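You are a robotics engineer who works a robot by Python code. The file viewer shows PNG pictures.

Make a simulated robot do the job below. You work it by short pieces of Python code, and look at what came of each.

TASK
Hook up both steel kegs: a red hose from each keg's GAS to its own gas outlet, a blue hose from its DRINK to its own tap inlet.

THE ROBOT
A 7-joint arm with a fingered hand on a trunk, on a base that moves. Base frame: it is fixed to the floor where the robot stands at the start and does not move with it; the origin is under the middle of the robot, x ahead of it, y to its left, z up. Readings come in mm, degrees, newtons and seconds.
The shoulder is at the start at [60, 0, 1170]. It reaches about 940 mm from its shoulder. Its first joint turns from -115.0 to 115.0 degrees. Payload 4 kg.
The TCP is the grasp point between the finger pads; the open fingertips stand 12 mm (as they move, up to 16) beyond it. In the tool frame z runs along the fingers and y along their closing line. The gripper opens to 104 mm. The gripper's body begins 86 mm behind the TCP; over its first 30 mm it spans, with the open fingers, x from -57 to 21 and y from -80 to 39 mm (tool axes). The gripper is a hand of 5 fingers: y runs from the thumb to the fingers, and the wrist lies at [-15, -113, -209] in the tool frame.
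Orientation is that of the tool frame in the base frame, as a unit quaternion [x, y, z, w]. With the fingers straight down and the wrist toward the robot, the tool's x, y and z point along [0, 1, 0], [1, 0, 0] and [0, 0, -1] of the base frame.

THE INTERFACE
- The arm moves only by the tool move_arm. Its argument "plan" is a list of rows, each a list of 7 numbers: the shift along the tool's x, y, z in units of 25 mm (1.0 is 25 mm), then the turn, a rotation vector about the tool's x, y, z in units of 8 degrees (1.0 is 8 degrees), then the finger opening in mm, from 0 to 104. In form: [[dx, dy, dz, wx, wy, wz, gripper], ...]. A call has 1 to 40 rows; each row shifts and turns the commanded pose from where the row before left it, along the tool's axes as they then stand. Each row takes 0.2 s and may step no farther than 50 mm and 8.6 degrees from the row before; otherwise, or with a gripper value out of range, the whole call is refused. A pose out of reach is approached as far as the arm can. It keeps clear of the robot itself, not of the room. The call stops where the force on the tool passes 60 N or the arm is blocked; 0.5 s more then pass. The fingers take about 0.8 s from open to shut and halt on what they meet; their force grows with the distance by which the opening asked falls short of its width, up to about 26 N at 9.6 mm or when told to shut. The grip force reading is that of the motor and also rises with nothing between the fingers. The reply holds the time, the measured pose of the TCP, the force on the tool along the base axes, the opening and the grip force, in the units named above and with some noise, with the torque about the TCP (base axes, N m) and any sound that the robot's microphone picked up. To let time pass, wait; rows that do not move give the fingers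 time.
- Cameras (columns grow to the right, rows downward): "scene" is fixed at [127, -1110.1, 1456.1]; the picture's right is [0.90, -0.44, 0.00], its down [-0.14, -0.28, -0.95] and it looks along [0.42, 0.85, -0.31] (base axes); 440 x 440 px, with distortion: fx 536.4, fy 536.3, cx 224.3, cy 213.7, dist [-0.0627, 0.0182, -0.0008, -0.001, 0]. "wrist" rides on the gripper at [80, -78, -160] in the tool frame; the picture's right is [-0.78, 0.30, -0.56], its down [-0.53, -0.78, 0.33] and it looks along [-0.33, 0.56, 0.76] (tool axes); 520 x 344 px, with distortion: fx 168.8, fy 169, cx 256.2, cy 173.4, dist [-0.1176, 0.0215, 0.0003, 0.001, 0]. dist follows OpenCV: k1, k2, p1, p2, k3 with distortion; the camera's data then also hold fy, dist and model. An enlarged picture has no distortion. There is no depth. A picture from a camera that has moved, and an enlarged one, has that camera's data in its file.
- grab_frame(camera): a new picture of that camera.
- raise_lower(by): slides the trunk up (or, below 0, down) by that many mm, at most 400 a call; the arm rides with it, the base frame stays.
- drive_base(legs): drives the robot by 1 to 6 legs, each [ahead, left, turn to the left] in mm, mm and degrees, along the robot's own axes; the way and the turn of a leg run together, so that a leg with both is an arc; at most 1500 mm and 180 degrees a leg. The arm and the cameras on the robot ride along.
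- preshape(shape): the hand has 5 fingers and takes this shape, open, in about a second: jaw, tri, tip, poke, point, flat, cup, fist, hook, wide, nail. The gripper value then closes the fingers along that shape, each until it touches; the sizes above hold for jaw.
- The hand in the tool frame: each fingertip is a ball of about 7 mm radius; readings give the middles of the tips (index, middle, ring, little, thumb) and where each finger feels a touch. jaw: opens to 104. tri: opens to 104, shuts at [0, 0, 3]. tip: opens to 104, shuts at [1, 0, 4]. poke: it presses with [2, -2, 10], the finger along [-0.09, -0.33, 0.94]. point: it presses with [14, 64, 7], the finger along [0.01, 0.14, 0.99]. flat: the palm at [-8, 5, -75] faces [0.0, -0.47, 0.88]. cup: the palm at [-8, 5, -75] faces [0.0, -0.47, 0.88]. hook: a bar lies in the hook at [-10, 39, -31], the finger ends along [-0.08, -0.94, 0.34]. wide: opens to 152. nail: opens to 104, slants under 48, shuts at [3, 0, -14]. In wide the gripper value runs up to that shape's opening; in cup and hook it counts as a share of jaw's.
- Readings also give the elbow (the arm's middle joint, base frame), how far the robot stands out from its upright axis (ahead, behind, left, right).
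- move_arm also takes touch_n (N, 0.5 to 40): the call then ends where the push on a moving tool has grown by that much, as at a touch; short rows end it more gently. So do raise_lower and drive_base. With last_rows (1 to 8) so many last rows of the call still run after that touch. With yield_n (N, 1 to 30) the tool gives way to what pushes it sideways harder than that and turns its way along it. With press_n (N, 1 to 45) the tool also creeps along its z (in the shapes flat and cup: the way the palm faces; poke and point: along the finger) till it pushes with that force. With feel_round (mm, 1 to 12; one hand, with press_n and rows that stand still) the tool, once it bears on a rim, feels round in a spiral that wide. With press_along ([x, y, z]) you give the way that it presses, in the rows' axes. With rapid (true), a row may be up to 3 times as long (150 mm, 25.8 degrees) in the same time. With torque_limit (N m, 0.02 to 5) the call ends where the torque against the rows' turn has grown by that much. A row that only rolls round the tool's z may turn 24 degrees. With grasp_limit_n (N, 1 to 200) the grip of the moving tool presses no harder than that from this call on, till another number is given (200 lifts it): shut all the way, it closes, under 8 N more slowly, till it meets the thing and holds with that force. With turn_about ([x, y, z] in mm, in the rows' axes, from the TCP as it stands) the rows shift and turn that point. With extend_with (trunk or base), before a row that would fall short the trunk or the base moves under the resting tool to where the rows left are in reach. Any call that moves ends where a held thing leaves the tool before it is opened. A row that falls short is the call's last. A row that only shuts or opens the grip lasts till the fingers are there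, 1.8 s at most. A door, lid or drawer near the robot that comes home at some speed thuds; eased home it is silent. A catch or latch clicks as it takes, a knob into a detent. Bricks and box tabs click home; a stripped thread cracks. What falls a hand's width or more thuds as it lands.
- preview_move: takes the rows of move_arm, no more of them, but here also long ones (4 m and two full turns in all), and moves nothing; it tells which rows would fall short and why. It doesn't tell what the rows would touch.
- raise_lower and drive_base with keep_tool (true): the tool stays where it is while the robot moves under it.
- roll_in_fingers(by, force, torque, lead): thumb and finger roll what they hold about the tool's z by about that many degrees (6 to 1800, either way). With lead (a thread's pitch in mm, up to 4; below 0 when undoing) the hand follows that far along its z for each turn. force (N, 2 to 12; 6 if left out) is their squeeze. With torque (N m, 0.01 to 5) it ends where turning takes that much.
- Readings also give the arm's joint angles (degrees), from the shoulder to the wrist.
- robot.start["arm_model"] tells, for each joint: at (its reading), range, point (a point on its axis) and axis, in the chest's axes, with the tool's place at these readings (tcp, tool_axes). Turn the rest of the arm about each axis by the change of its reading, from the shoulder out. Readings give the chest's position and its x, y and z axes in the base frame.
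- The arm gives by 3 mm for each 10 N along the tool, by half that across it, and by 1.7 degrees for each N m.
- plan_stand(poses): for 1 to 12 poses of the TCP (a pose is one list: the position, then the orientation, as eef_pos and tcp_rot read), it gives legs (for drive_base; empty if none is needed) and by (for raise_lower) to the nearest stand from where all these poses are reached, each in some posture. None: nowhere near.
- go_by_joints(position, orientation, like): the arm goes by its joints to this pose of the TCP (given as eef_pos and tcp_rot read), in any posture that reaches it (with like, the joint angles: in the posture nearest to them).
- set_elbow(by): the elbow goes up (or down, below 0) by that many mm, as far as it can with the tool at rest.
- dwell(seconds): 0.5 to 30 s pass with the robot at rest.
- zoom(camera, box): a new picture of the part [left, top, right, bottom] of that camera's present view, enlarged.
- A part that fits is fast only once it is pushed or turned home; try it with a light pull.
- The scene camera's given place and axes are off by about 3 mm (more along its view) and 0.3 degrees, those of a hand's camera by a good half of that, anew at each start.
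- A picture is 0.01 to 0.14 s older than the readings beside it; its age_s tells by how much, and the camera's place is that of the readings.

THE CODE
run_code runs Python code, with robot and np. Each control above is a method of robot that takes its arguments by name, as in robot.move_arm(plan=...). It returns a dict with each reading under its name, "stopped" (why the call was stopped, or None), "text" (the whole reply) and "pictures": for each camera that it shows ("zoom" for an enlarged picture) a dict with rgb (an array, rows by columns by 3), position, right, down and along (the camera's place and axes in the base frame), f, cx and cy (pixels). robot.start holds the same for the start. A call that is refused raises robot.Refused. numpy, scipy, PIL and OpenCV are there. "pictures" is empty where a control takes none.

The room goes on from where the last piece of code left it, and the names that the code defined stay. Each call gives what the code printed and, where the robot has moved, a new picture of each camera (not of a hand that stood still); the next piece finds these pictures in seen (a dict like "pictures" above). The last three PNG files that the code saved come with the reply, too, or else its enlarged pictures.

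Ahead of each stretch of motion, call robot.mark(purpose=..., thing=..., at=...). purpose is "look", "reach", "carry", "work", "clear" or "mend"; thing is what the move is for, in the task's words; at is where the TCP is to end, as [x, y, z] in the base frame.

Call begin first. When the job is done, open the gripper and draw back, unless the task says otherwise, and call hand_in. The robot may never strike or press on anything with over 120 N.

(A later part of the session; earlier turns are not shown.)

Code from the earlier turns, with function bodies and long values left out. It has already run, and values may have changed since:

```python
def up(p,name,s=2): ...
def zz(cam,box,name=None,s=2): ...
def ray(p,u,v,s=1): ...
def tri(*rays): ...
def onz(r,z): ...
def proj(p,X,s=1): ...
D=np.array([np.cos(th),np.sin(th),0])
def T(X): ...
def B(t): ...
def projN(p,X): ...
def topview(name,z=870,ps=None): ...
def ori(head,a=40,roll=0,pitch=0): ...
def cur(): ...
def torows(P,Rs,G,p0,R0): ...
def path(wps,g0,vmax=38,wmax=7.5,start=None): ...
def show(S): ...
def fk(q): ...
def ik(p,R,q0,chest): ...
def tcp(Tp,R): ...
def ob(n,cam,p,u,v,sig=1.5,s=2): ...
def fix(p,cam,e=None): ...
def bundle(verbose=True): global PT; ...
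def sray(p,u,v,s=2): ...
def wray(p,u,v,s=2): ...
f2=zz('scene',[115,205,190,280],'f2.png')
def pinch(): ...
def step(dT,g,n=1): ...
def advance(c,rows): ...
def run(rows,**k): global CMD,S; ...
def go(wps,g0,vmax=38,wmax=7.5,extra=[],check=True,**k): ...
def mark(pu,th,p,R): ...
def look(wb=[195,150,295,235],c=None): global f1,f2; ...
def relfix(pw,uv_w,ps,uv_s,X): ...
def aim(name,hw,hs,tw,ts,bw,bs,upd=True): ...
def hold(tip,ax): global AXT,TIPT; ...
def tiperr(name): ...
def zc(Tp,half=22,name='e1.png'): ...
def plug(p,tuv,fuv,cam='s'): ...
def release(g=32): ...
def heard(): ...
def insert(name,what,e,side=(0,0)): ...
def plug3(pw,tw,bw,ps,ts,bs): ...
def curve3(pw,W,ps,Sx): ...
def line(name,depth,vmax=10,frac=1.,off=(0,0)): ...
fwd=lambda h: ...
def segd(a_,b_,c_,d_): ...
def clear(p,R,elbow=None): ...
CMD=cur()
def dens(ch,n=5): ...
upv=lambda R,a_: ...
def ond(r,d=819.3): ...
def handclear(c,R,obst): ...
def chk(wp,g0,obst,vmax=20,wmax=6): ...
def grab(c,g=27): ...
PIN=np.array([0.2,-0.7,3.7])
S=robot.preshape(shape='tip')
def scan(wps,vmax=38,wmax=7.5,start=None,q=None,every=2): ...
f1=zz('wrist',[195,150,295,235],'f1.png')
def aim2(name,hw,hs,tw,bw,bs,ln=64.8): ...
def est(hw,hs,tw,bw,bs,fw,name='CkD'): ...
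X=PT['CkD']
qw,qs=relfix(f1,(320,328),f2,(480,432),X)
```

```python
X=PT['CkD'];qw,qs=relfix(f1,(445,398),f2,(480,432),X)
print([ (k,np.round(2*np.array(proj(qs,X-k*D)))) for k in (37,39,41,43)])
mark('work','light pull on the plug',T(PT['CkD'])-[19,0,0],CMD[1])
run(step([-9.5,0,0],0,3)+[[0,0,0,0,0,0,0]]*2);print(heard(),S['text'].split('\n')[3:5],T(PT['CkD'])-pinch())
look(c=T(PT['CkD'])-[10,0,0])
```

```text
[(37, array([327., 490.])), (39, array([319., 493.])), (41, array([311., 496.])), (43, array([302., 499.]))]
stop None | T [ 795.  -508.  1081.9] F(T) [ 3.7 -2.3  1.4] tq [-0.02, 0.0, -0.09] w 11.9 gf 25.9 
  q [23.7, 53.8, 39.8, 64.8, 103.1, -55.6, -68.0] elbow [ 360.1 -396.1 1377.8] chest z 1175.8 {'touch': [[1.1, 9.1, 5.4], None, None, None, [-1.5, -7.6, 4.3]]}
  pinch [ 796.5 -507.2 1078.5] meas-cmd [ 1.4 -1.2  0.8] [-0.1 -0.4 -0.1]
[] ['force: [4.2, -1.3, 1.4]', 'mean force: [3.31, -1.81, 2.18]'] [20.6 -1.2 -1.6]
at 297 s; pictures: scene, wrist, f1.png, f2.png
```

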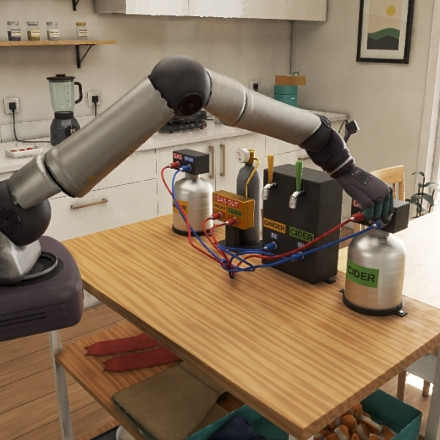

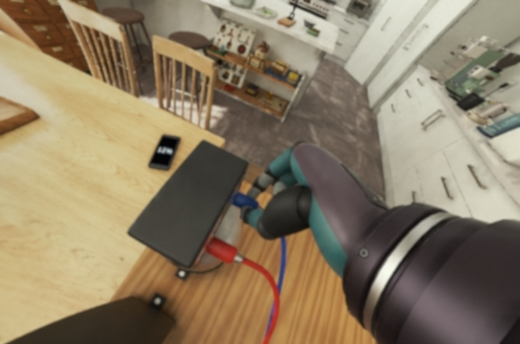

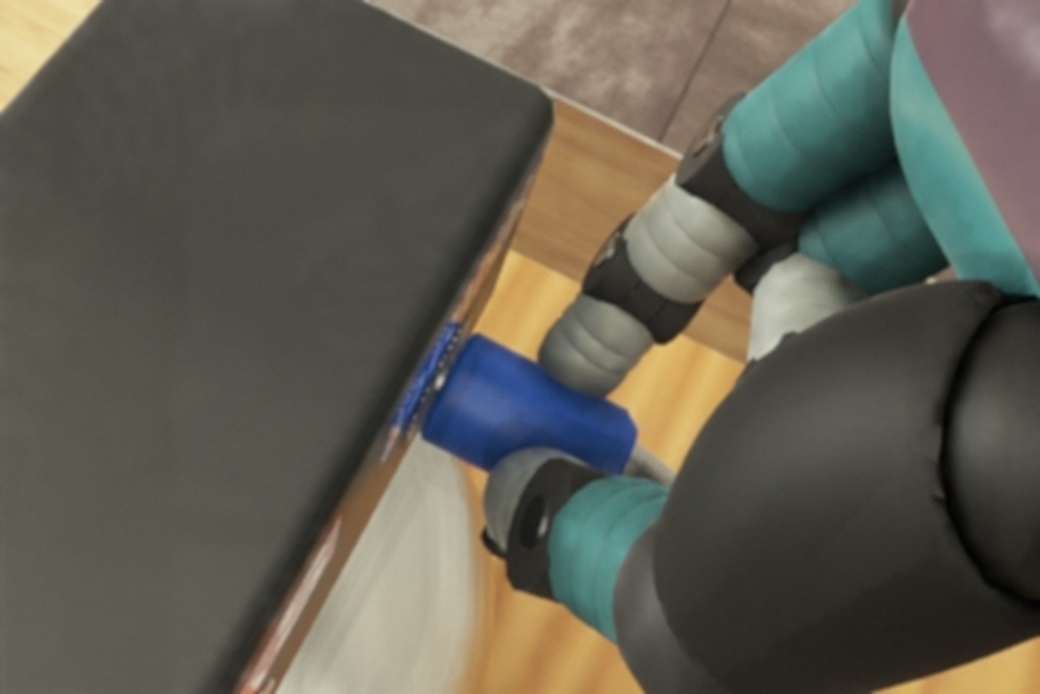

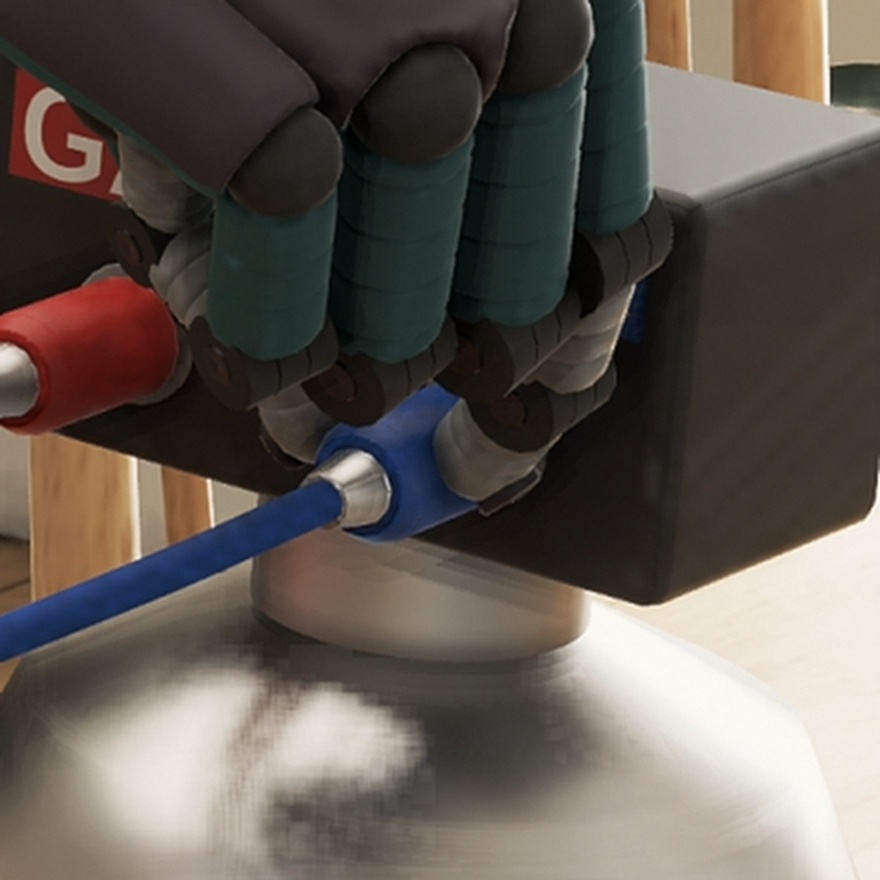

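```python
w1=zz('wrist',[222,185,252,215],'w1.png');w2=zz('wrist',[195,228,235,262],'w2.png')
qw,qs=relfix(f1,(431,383),f2,(480,432),PT['CkD'])
print([ (k,np.round(2*np.array(proj(qs,PT['CkD']-k*D)))) for k in (30,31,32,39)],[ (k,np.round(2*np.array(proj(qs,PT['CkG']-k*D)))) for k in (0,30,31,32,39)])
e1=zz('scene',[345,202,395,240],'e1.png')
```

```text
[(30, array([357., 479.])), (31, array([353., 480.])), (32, array([348., 482.])), (39, array([319., 493.]))] [(0, array([132., 336.])), (30, array([  8., 379.])), (31, array([  3., 381.])), (32, array([ -1., 382.])), (39, array([-30., 393.]))]
at 297 s; pictures: w1.png, w2.png, e1.png
```

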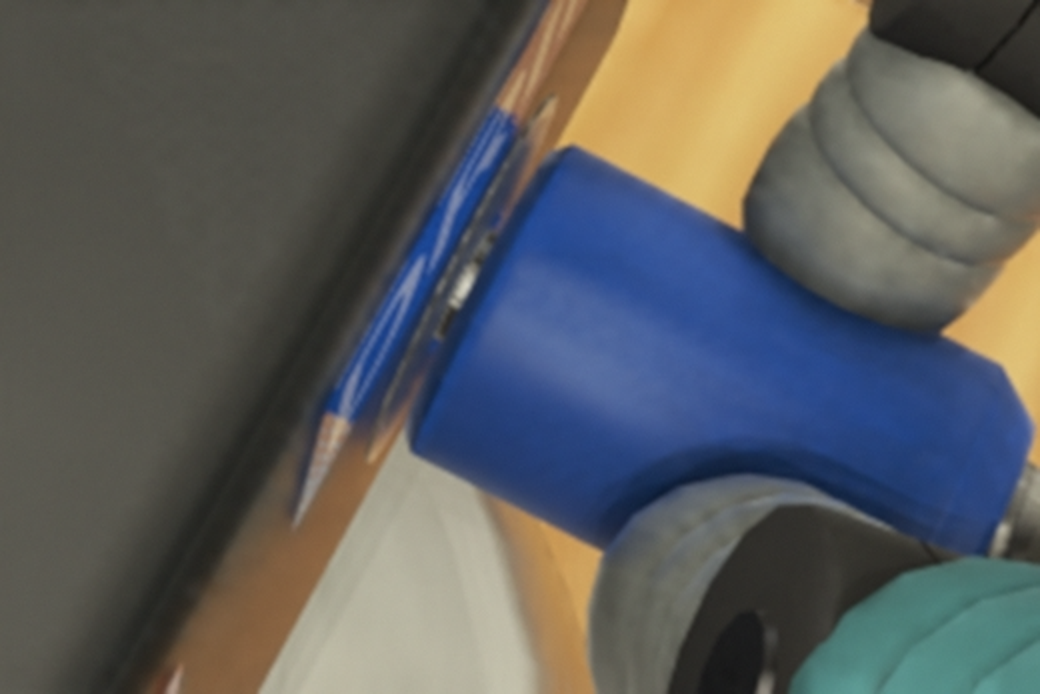

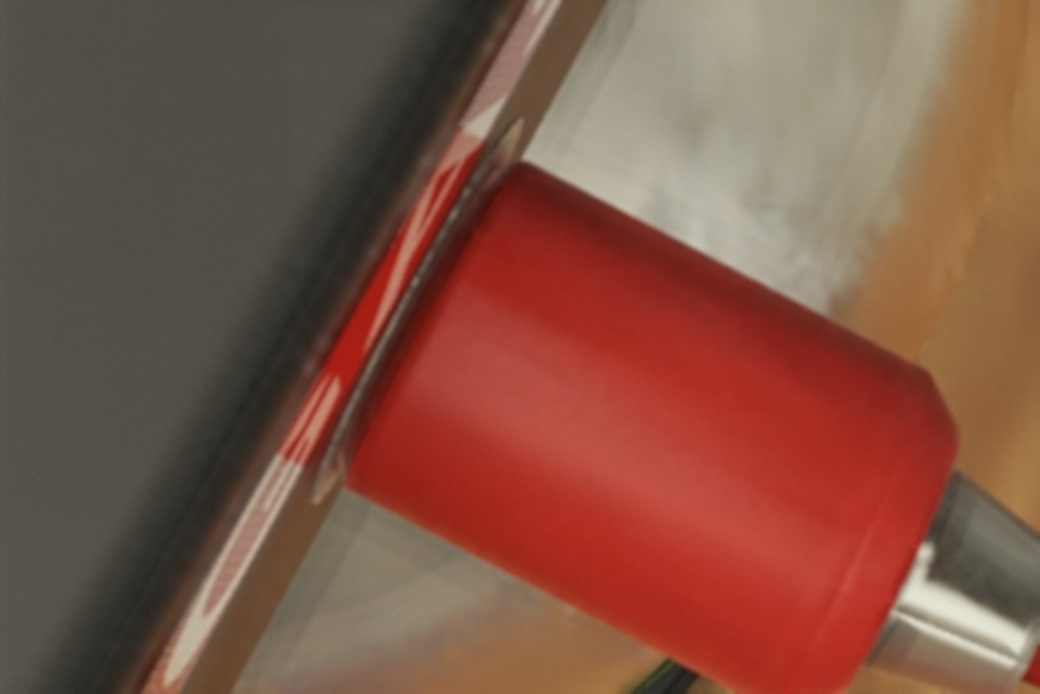

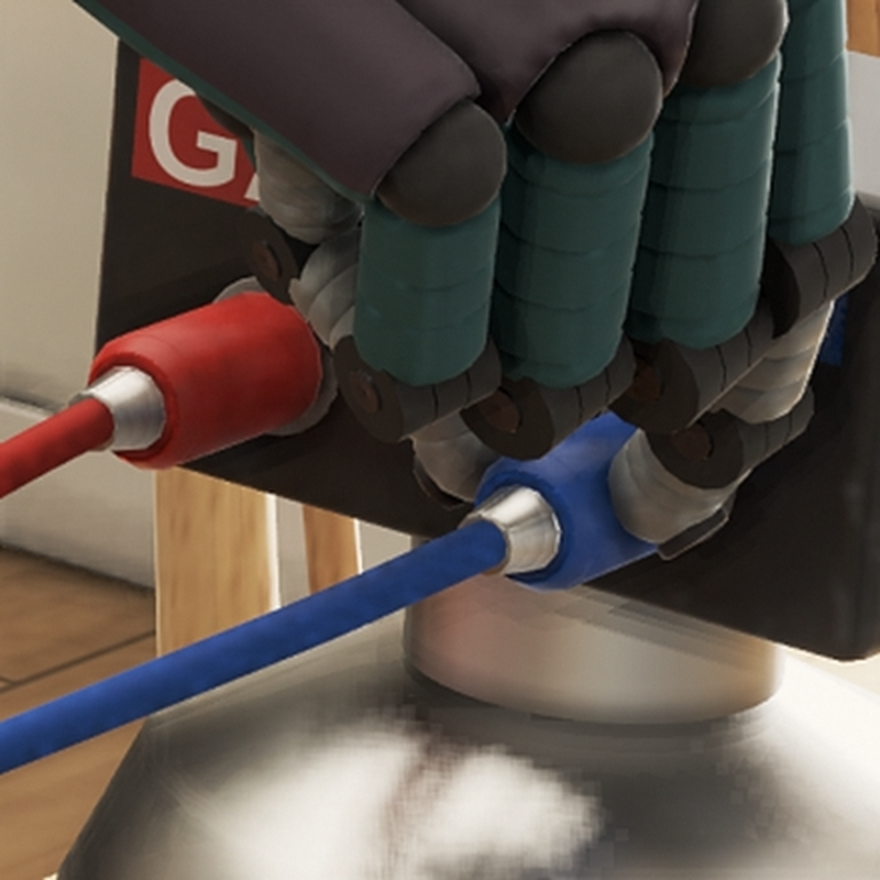

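```python
mark('work','press blue plug fully home in the cider keg DRINK',T(PT['CkD'])-[15,0,0],CMD[1])
run(step([4,-1.2,-0.3],0,2)+step([11,0,-1.2],0,4),touch_n=25);print(heard(),S['text'].split('\n')[3:5],T(PT['CkD'])-pinch())
w1=zz('wrist',[222,185,252,215],'w1.png');e1=zz('scene',[345,202,395,240],'e1.png')
```

```text
stop None | T [ 802.  -509.2 1084.1] F(T) [-20.8   3.4   6.1] tq [0.0, 0.09, -0.18] w 11.8 gf 25.6 
  q [22.4, 55.8, 39.9, 61.0, 103.7, -57.2, -70.1] elbow [ 367.3 -395.7 1371.3] chest z 1174.1 {'touch': [[0.6, 8.2, 6.0], None, None, None, [-4.0, -8.7, 3.2]]}
  pinch [ 803.5 -508.4 1080.7] meas-cmd [-6.6 -1.3  4.7] [ 0.1  0.  -0.4]
[] ['force: [-21.0, -2.1, 6.1]', 'torque: [0.0, 0.09, -0.18]'] [13.6  0.  -3.8]
at 299 s; pictures: scene, wrist, w1.png, e1.png
```

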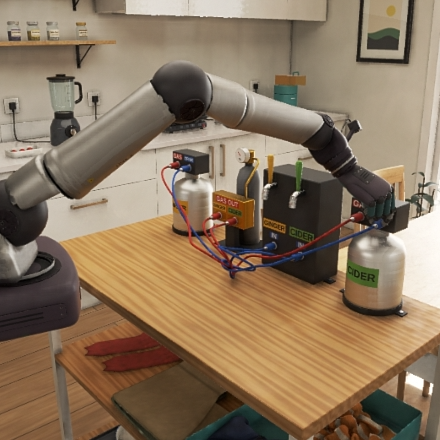

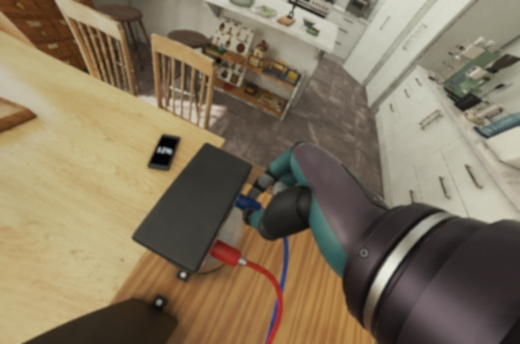

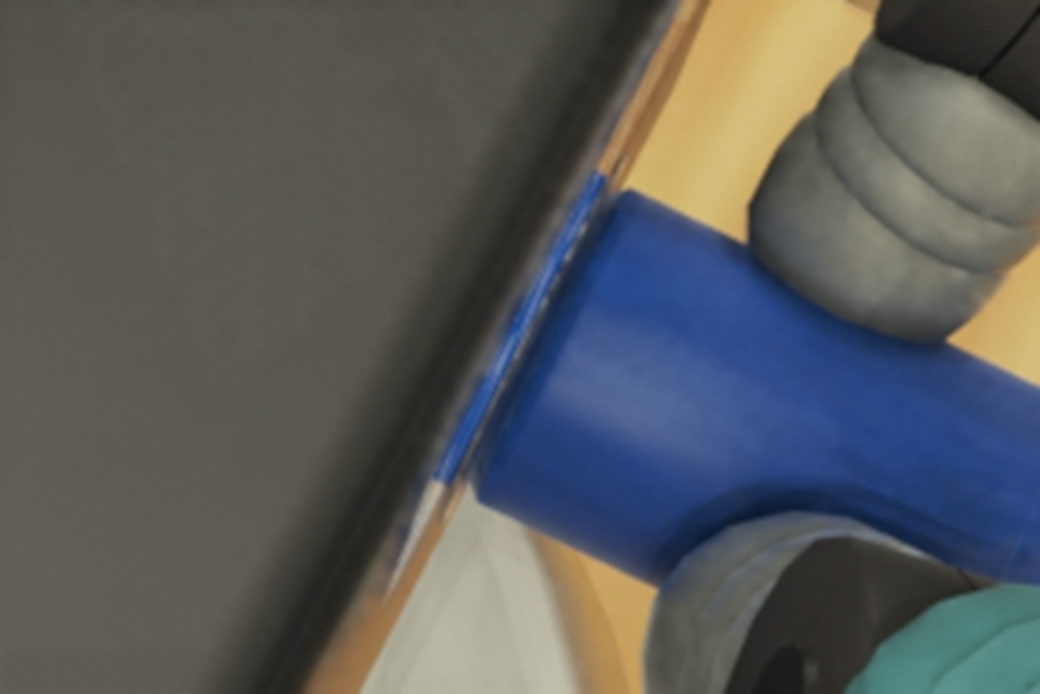

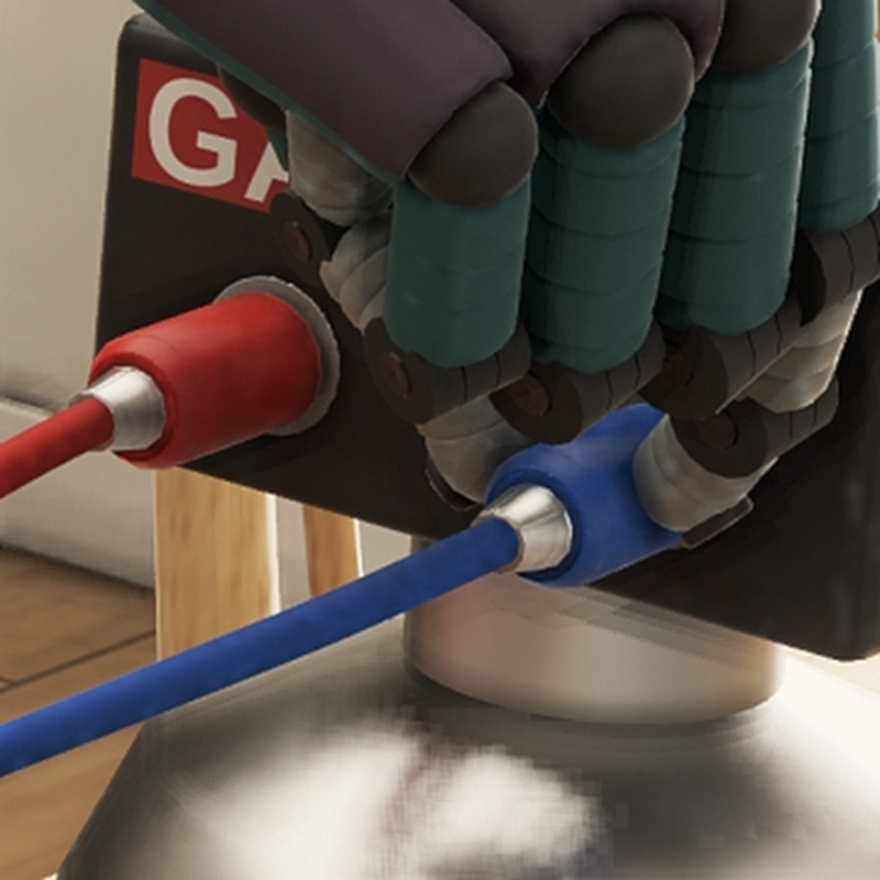

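```python
mark('work','light pull on the plug',T(PT['CkD'])-[18,0,0],CMD[1])
run(step([-13.8,0,0.8],0,4)+[[0,0,0,0,0,0,0]]*2);print(heard(),S['text'].split('\n')[3:5],T(PT['CkD'])-pinch())
w1=zz('wrist',[222,185,252,215],'w1.png');e1=zz('scene',[345,202,395,240],'e1.png')
```

```text
stop None | T [ 798.3 -509.6 1083.3] F(T) [ 4.8 -0.9  4.8] tq [-0.01, -0.02, -0.02] w 11.9 gf 25.7 
  q [23.7, 54.0, 40.0, 64.3, 103.1, -55.6, -68.4] elbow [ 360.2 -395.8 1380.3] chest z 1173.8 {'touch': [[0.9, 7.4, 4.6], None, None, None, [-0.7, -8.2, 4.7]]}
  pinch [ 799.8 -508.8 1079.9] meas-cmd [ 3.5 -1.5  3.1] [-0.1 -0.5  0.1]
[] ['force: [4.9, 0.4, 4.8]', 'mean force: [3.3, -0.02, 4.69]'] [17.3  0.3 -3. ]
at 301 s; pictures: scene, wrist, w1.png, e1.png
```

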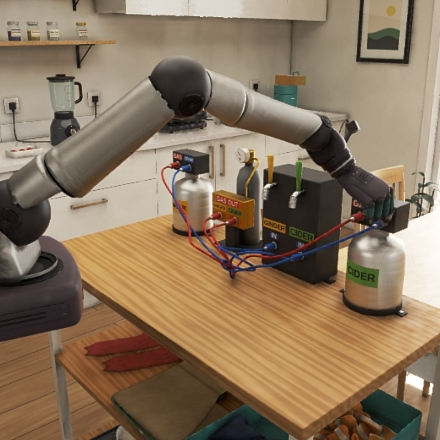

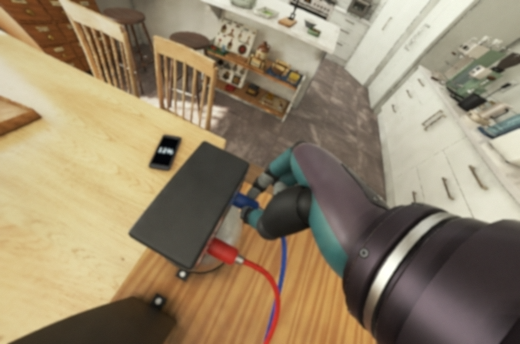

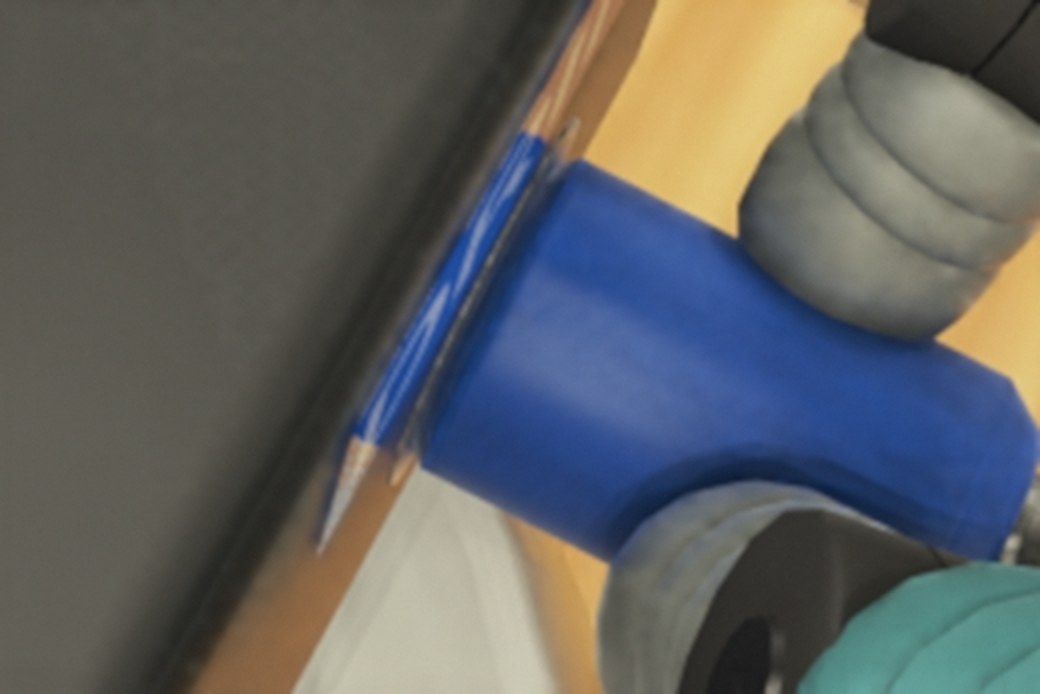

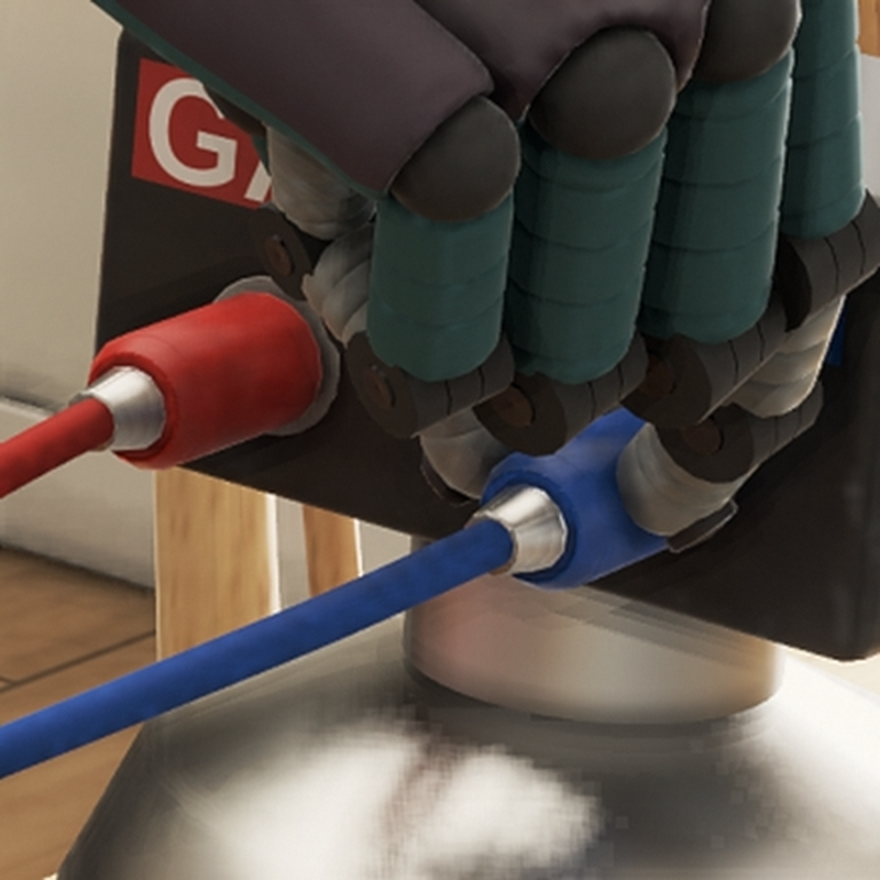

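```python
p=pinch();R=CMD[1]
Re=ori(0,30,0,0);pe=np.array([620,-535,1190.])
mark('clear','hose plug',pe,Re)
run([[0,0,0,0,0,0,32]])
wps=[(p+[-20,-1,40],R,34),(p+[-75,-10,80],R,45),(pe,Re,60)]
scan(wps,32,6)
go(wps,32,vmax=32,wmax=6)
print(heard())
a1=zz('scene',[160,140,215,195],'a1.png')
a2=zz('scene',[200,195,310,275],'a2.png')
a3=zz('scene',[345,192,400,247],'a3.png')
```

```text
stop None | T [ 798.  -509.4 1084.2] F(T) [-0.1 -0.2 -0.1] tq [0.0, 0.0, 0.0] w 33.8 gf 0.0 
  q [23.6, 54.1, 40.0, 64.0, 103.2, -55.8, -68.7] elbow [ 359.7 -396.4 1380.7] chest z 1173.8 {}
  pinch [ 799.4 -508.6 1080.8] meas-cmd [ 3.1 -1.3  4. ] [-0.1 -0.5  0.1]
2 [ 784.4 -509.6 1112.8] [  9.  45.  10.  66. 131. -46. -79.] 0.0 {'back': ('head', 84)}
4 [ 747.5 -515.6 1150.6] [  7.  37.   3.  72. 139. -44. -85.] 0.0 {}
6 [ 698.4 -523.5 1173.7] [  8.  28.   0.  82. 141. -39. -85.] 0.0 {}
8 [ 646.  -531.5 1189.3] [ 11.  19.  -1.  94. 139. -33. -81.] 0.0 {}
10 [ 618.  -535.7 1193.1] [ 14.  15.  -1.  99. 138. -29. -78.] 0.0 {}
stop None | T [ 619.8 -535.8 1191. ] F(T) [-0.6  0.1 -0.9] tq [-0.02, -0.01, 0.01] w 57.8 gf 0.0 
  q [53.2, 21.5, 48.4, 98.6, 114.9, -40.2, -64.5] elbow [ 188.6 -337.5 1502.3] chest z 1175.0 {}
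  pinch [ 621.8 -535.1 1187.9] meas-cmd [ 1.8 -0.1 -2.1] [ 0.1 -0.2  0. ]
[]
at 306 s; pictures: scene, wrist, a1.png, a2.png, a3.png
```

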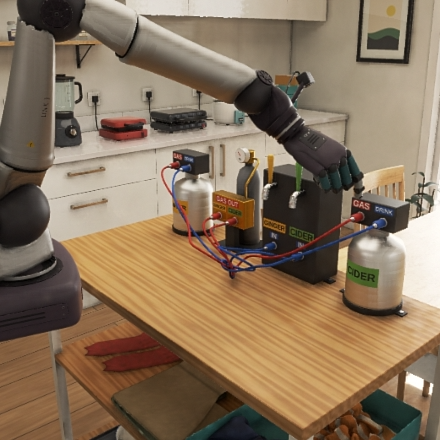

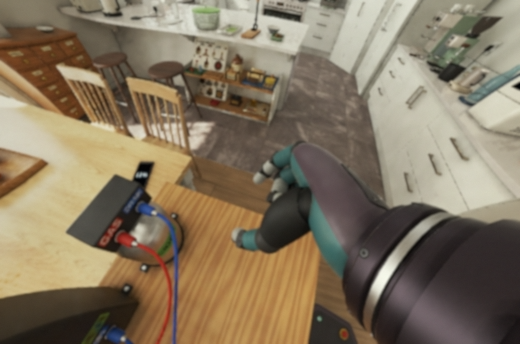

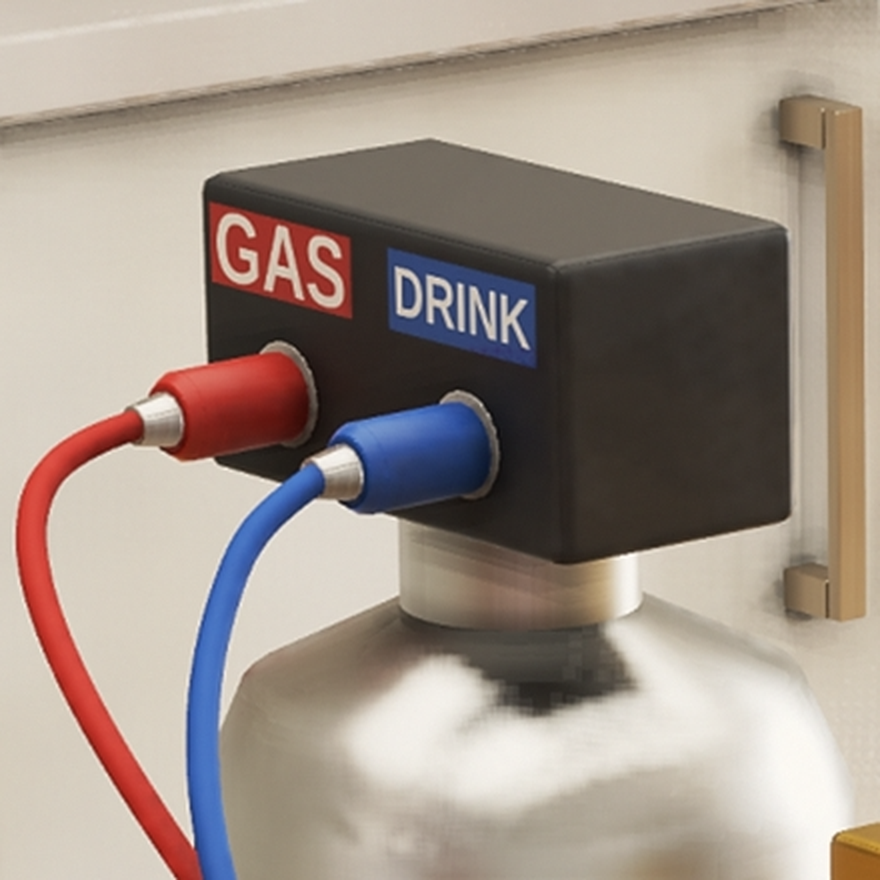

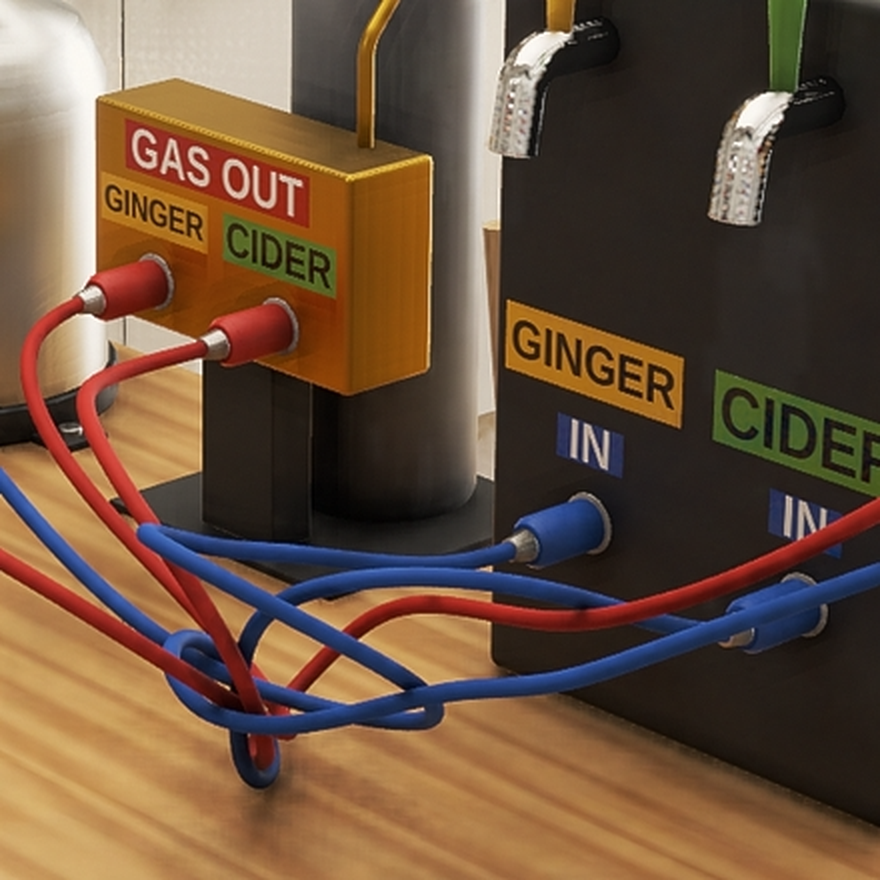

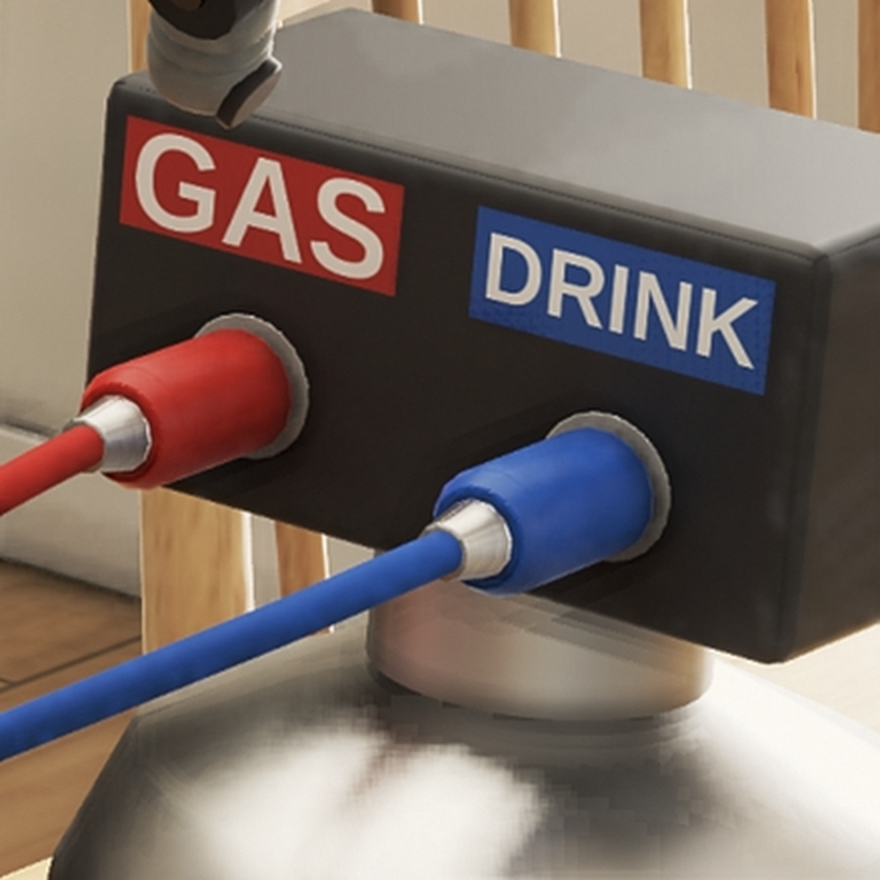

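```python
S=robot.dwell(seconds=3);print(heard())
a1=zz('scene',[205,203,245,233],'a1.png')
a2=zz('scene',[260,232,310,272],'a2.png')
a3=zz('scene',[150,135,420,325],'a3.png')
```

```text
[]
at 309 s; pictures: scene, wrist, a1.png, a2.png, a3.png
```

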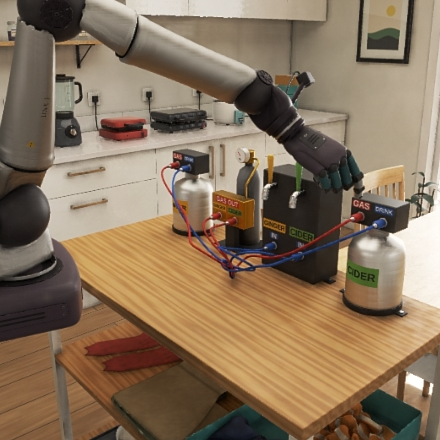

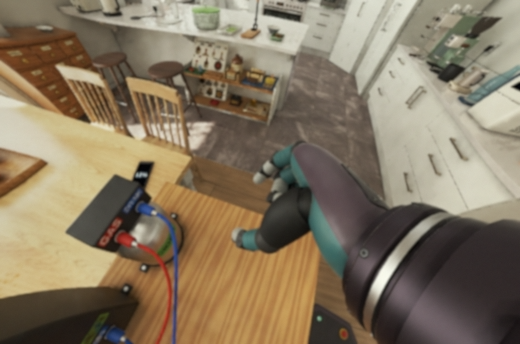

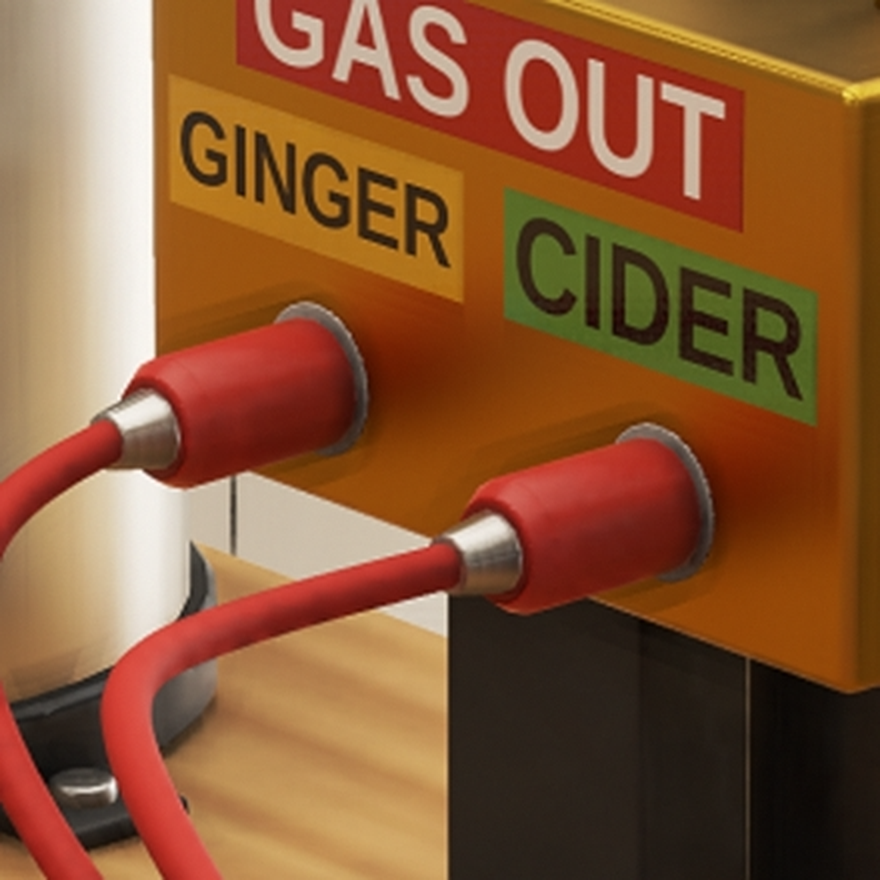

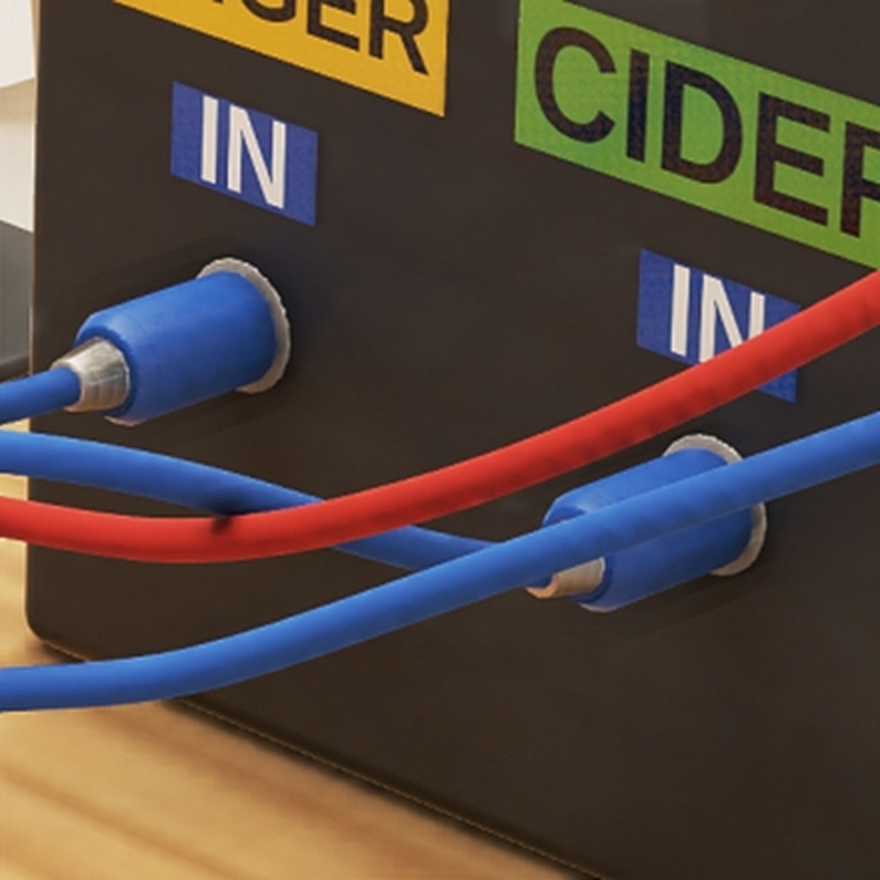

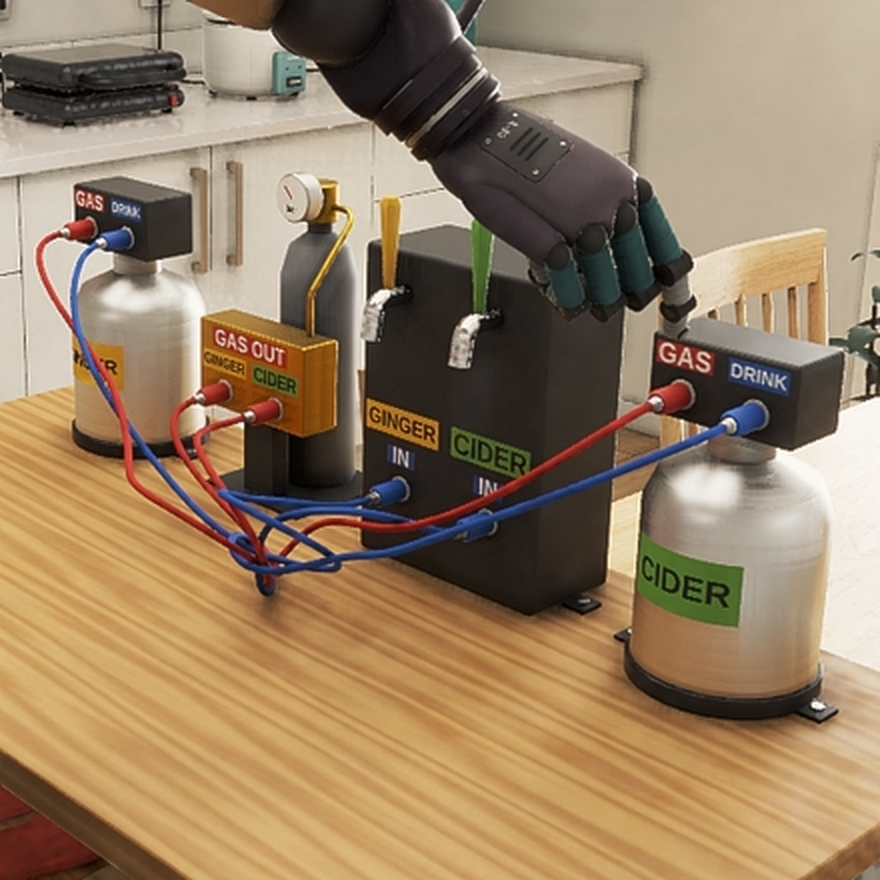

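Request:
hand_in()

```text
Handed in.
```

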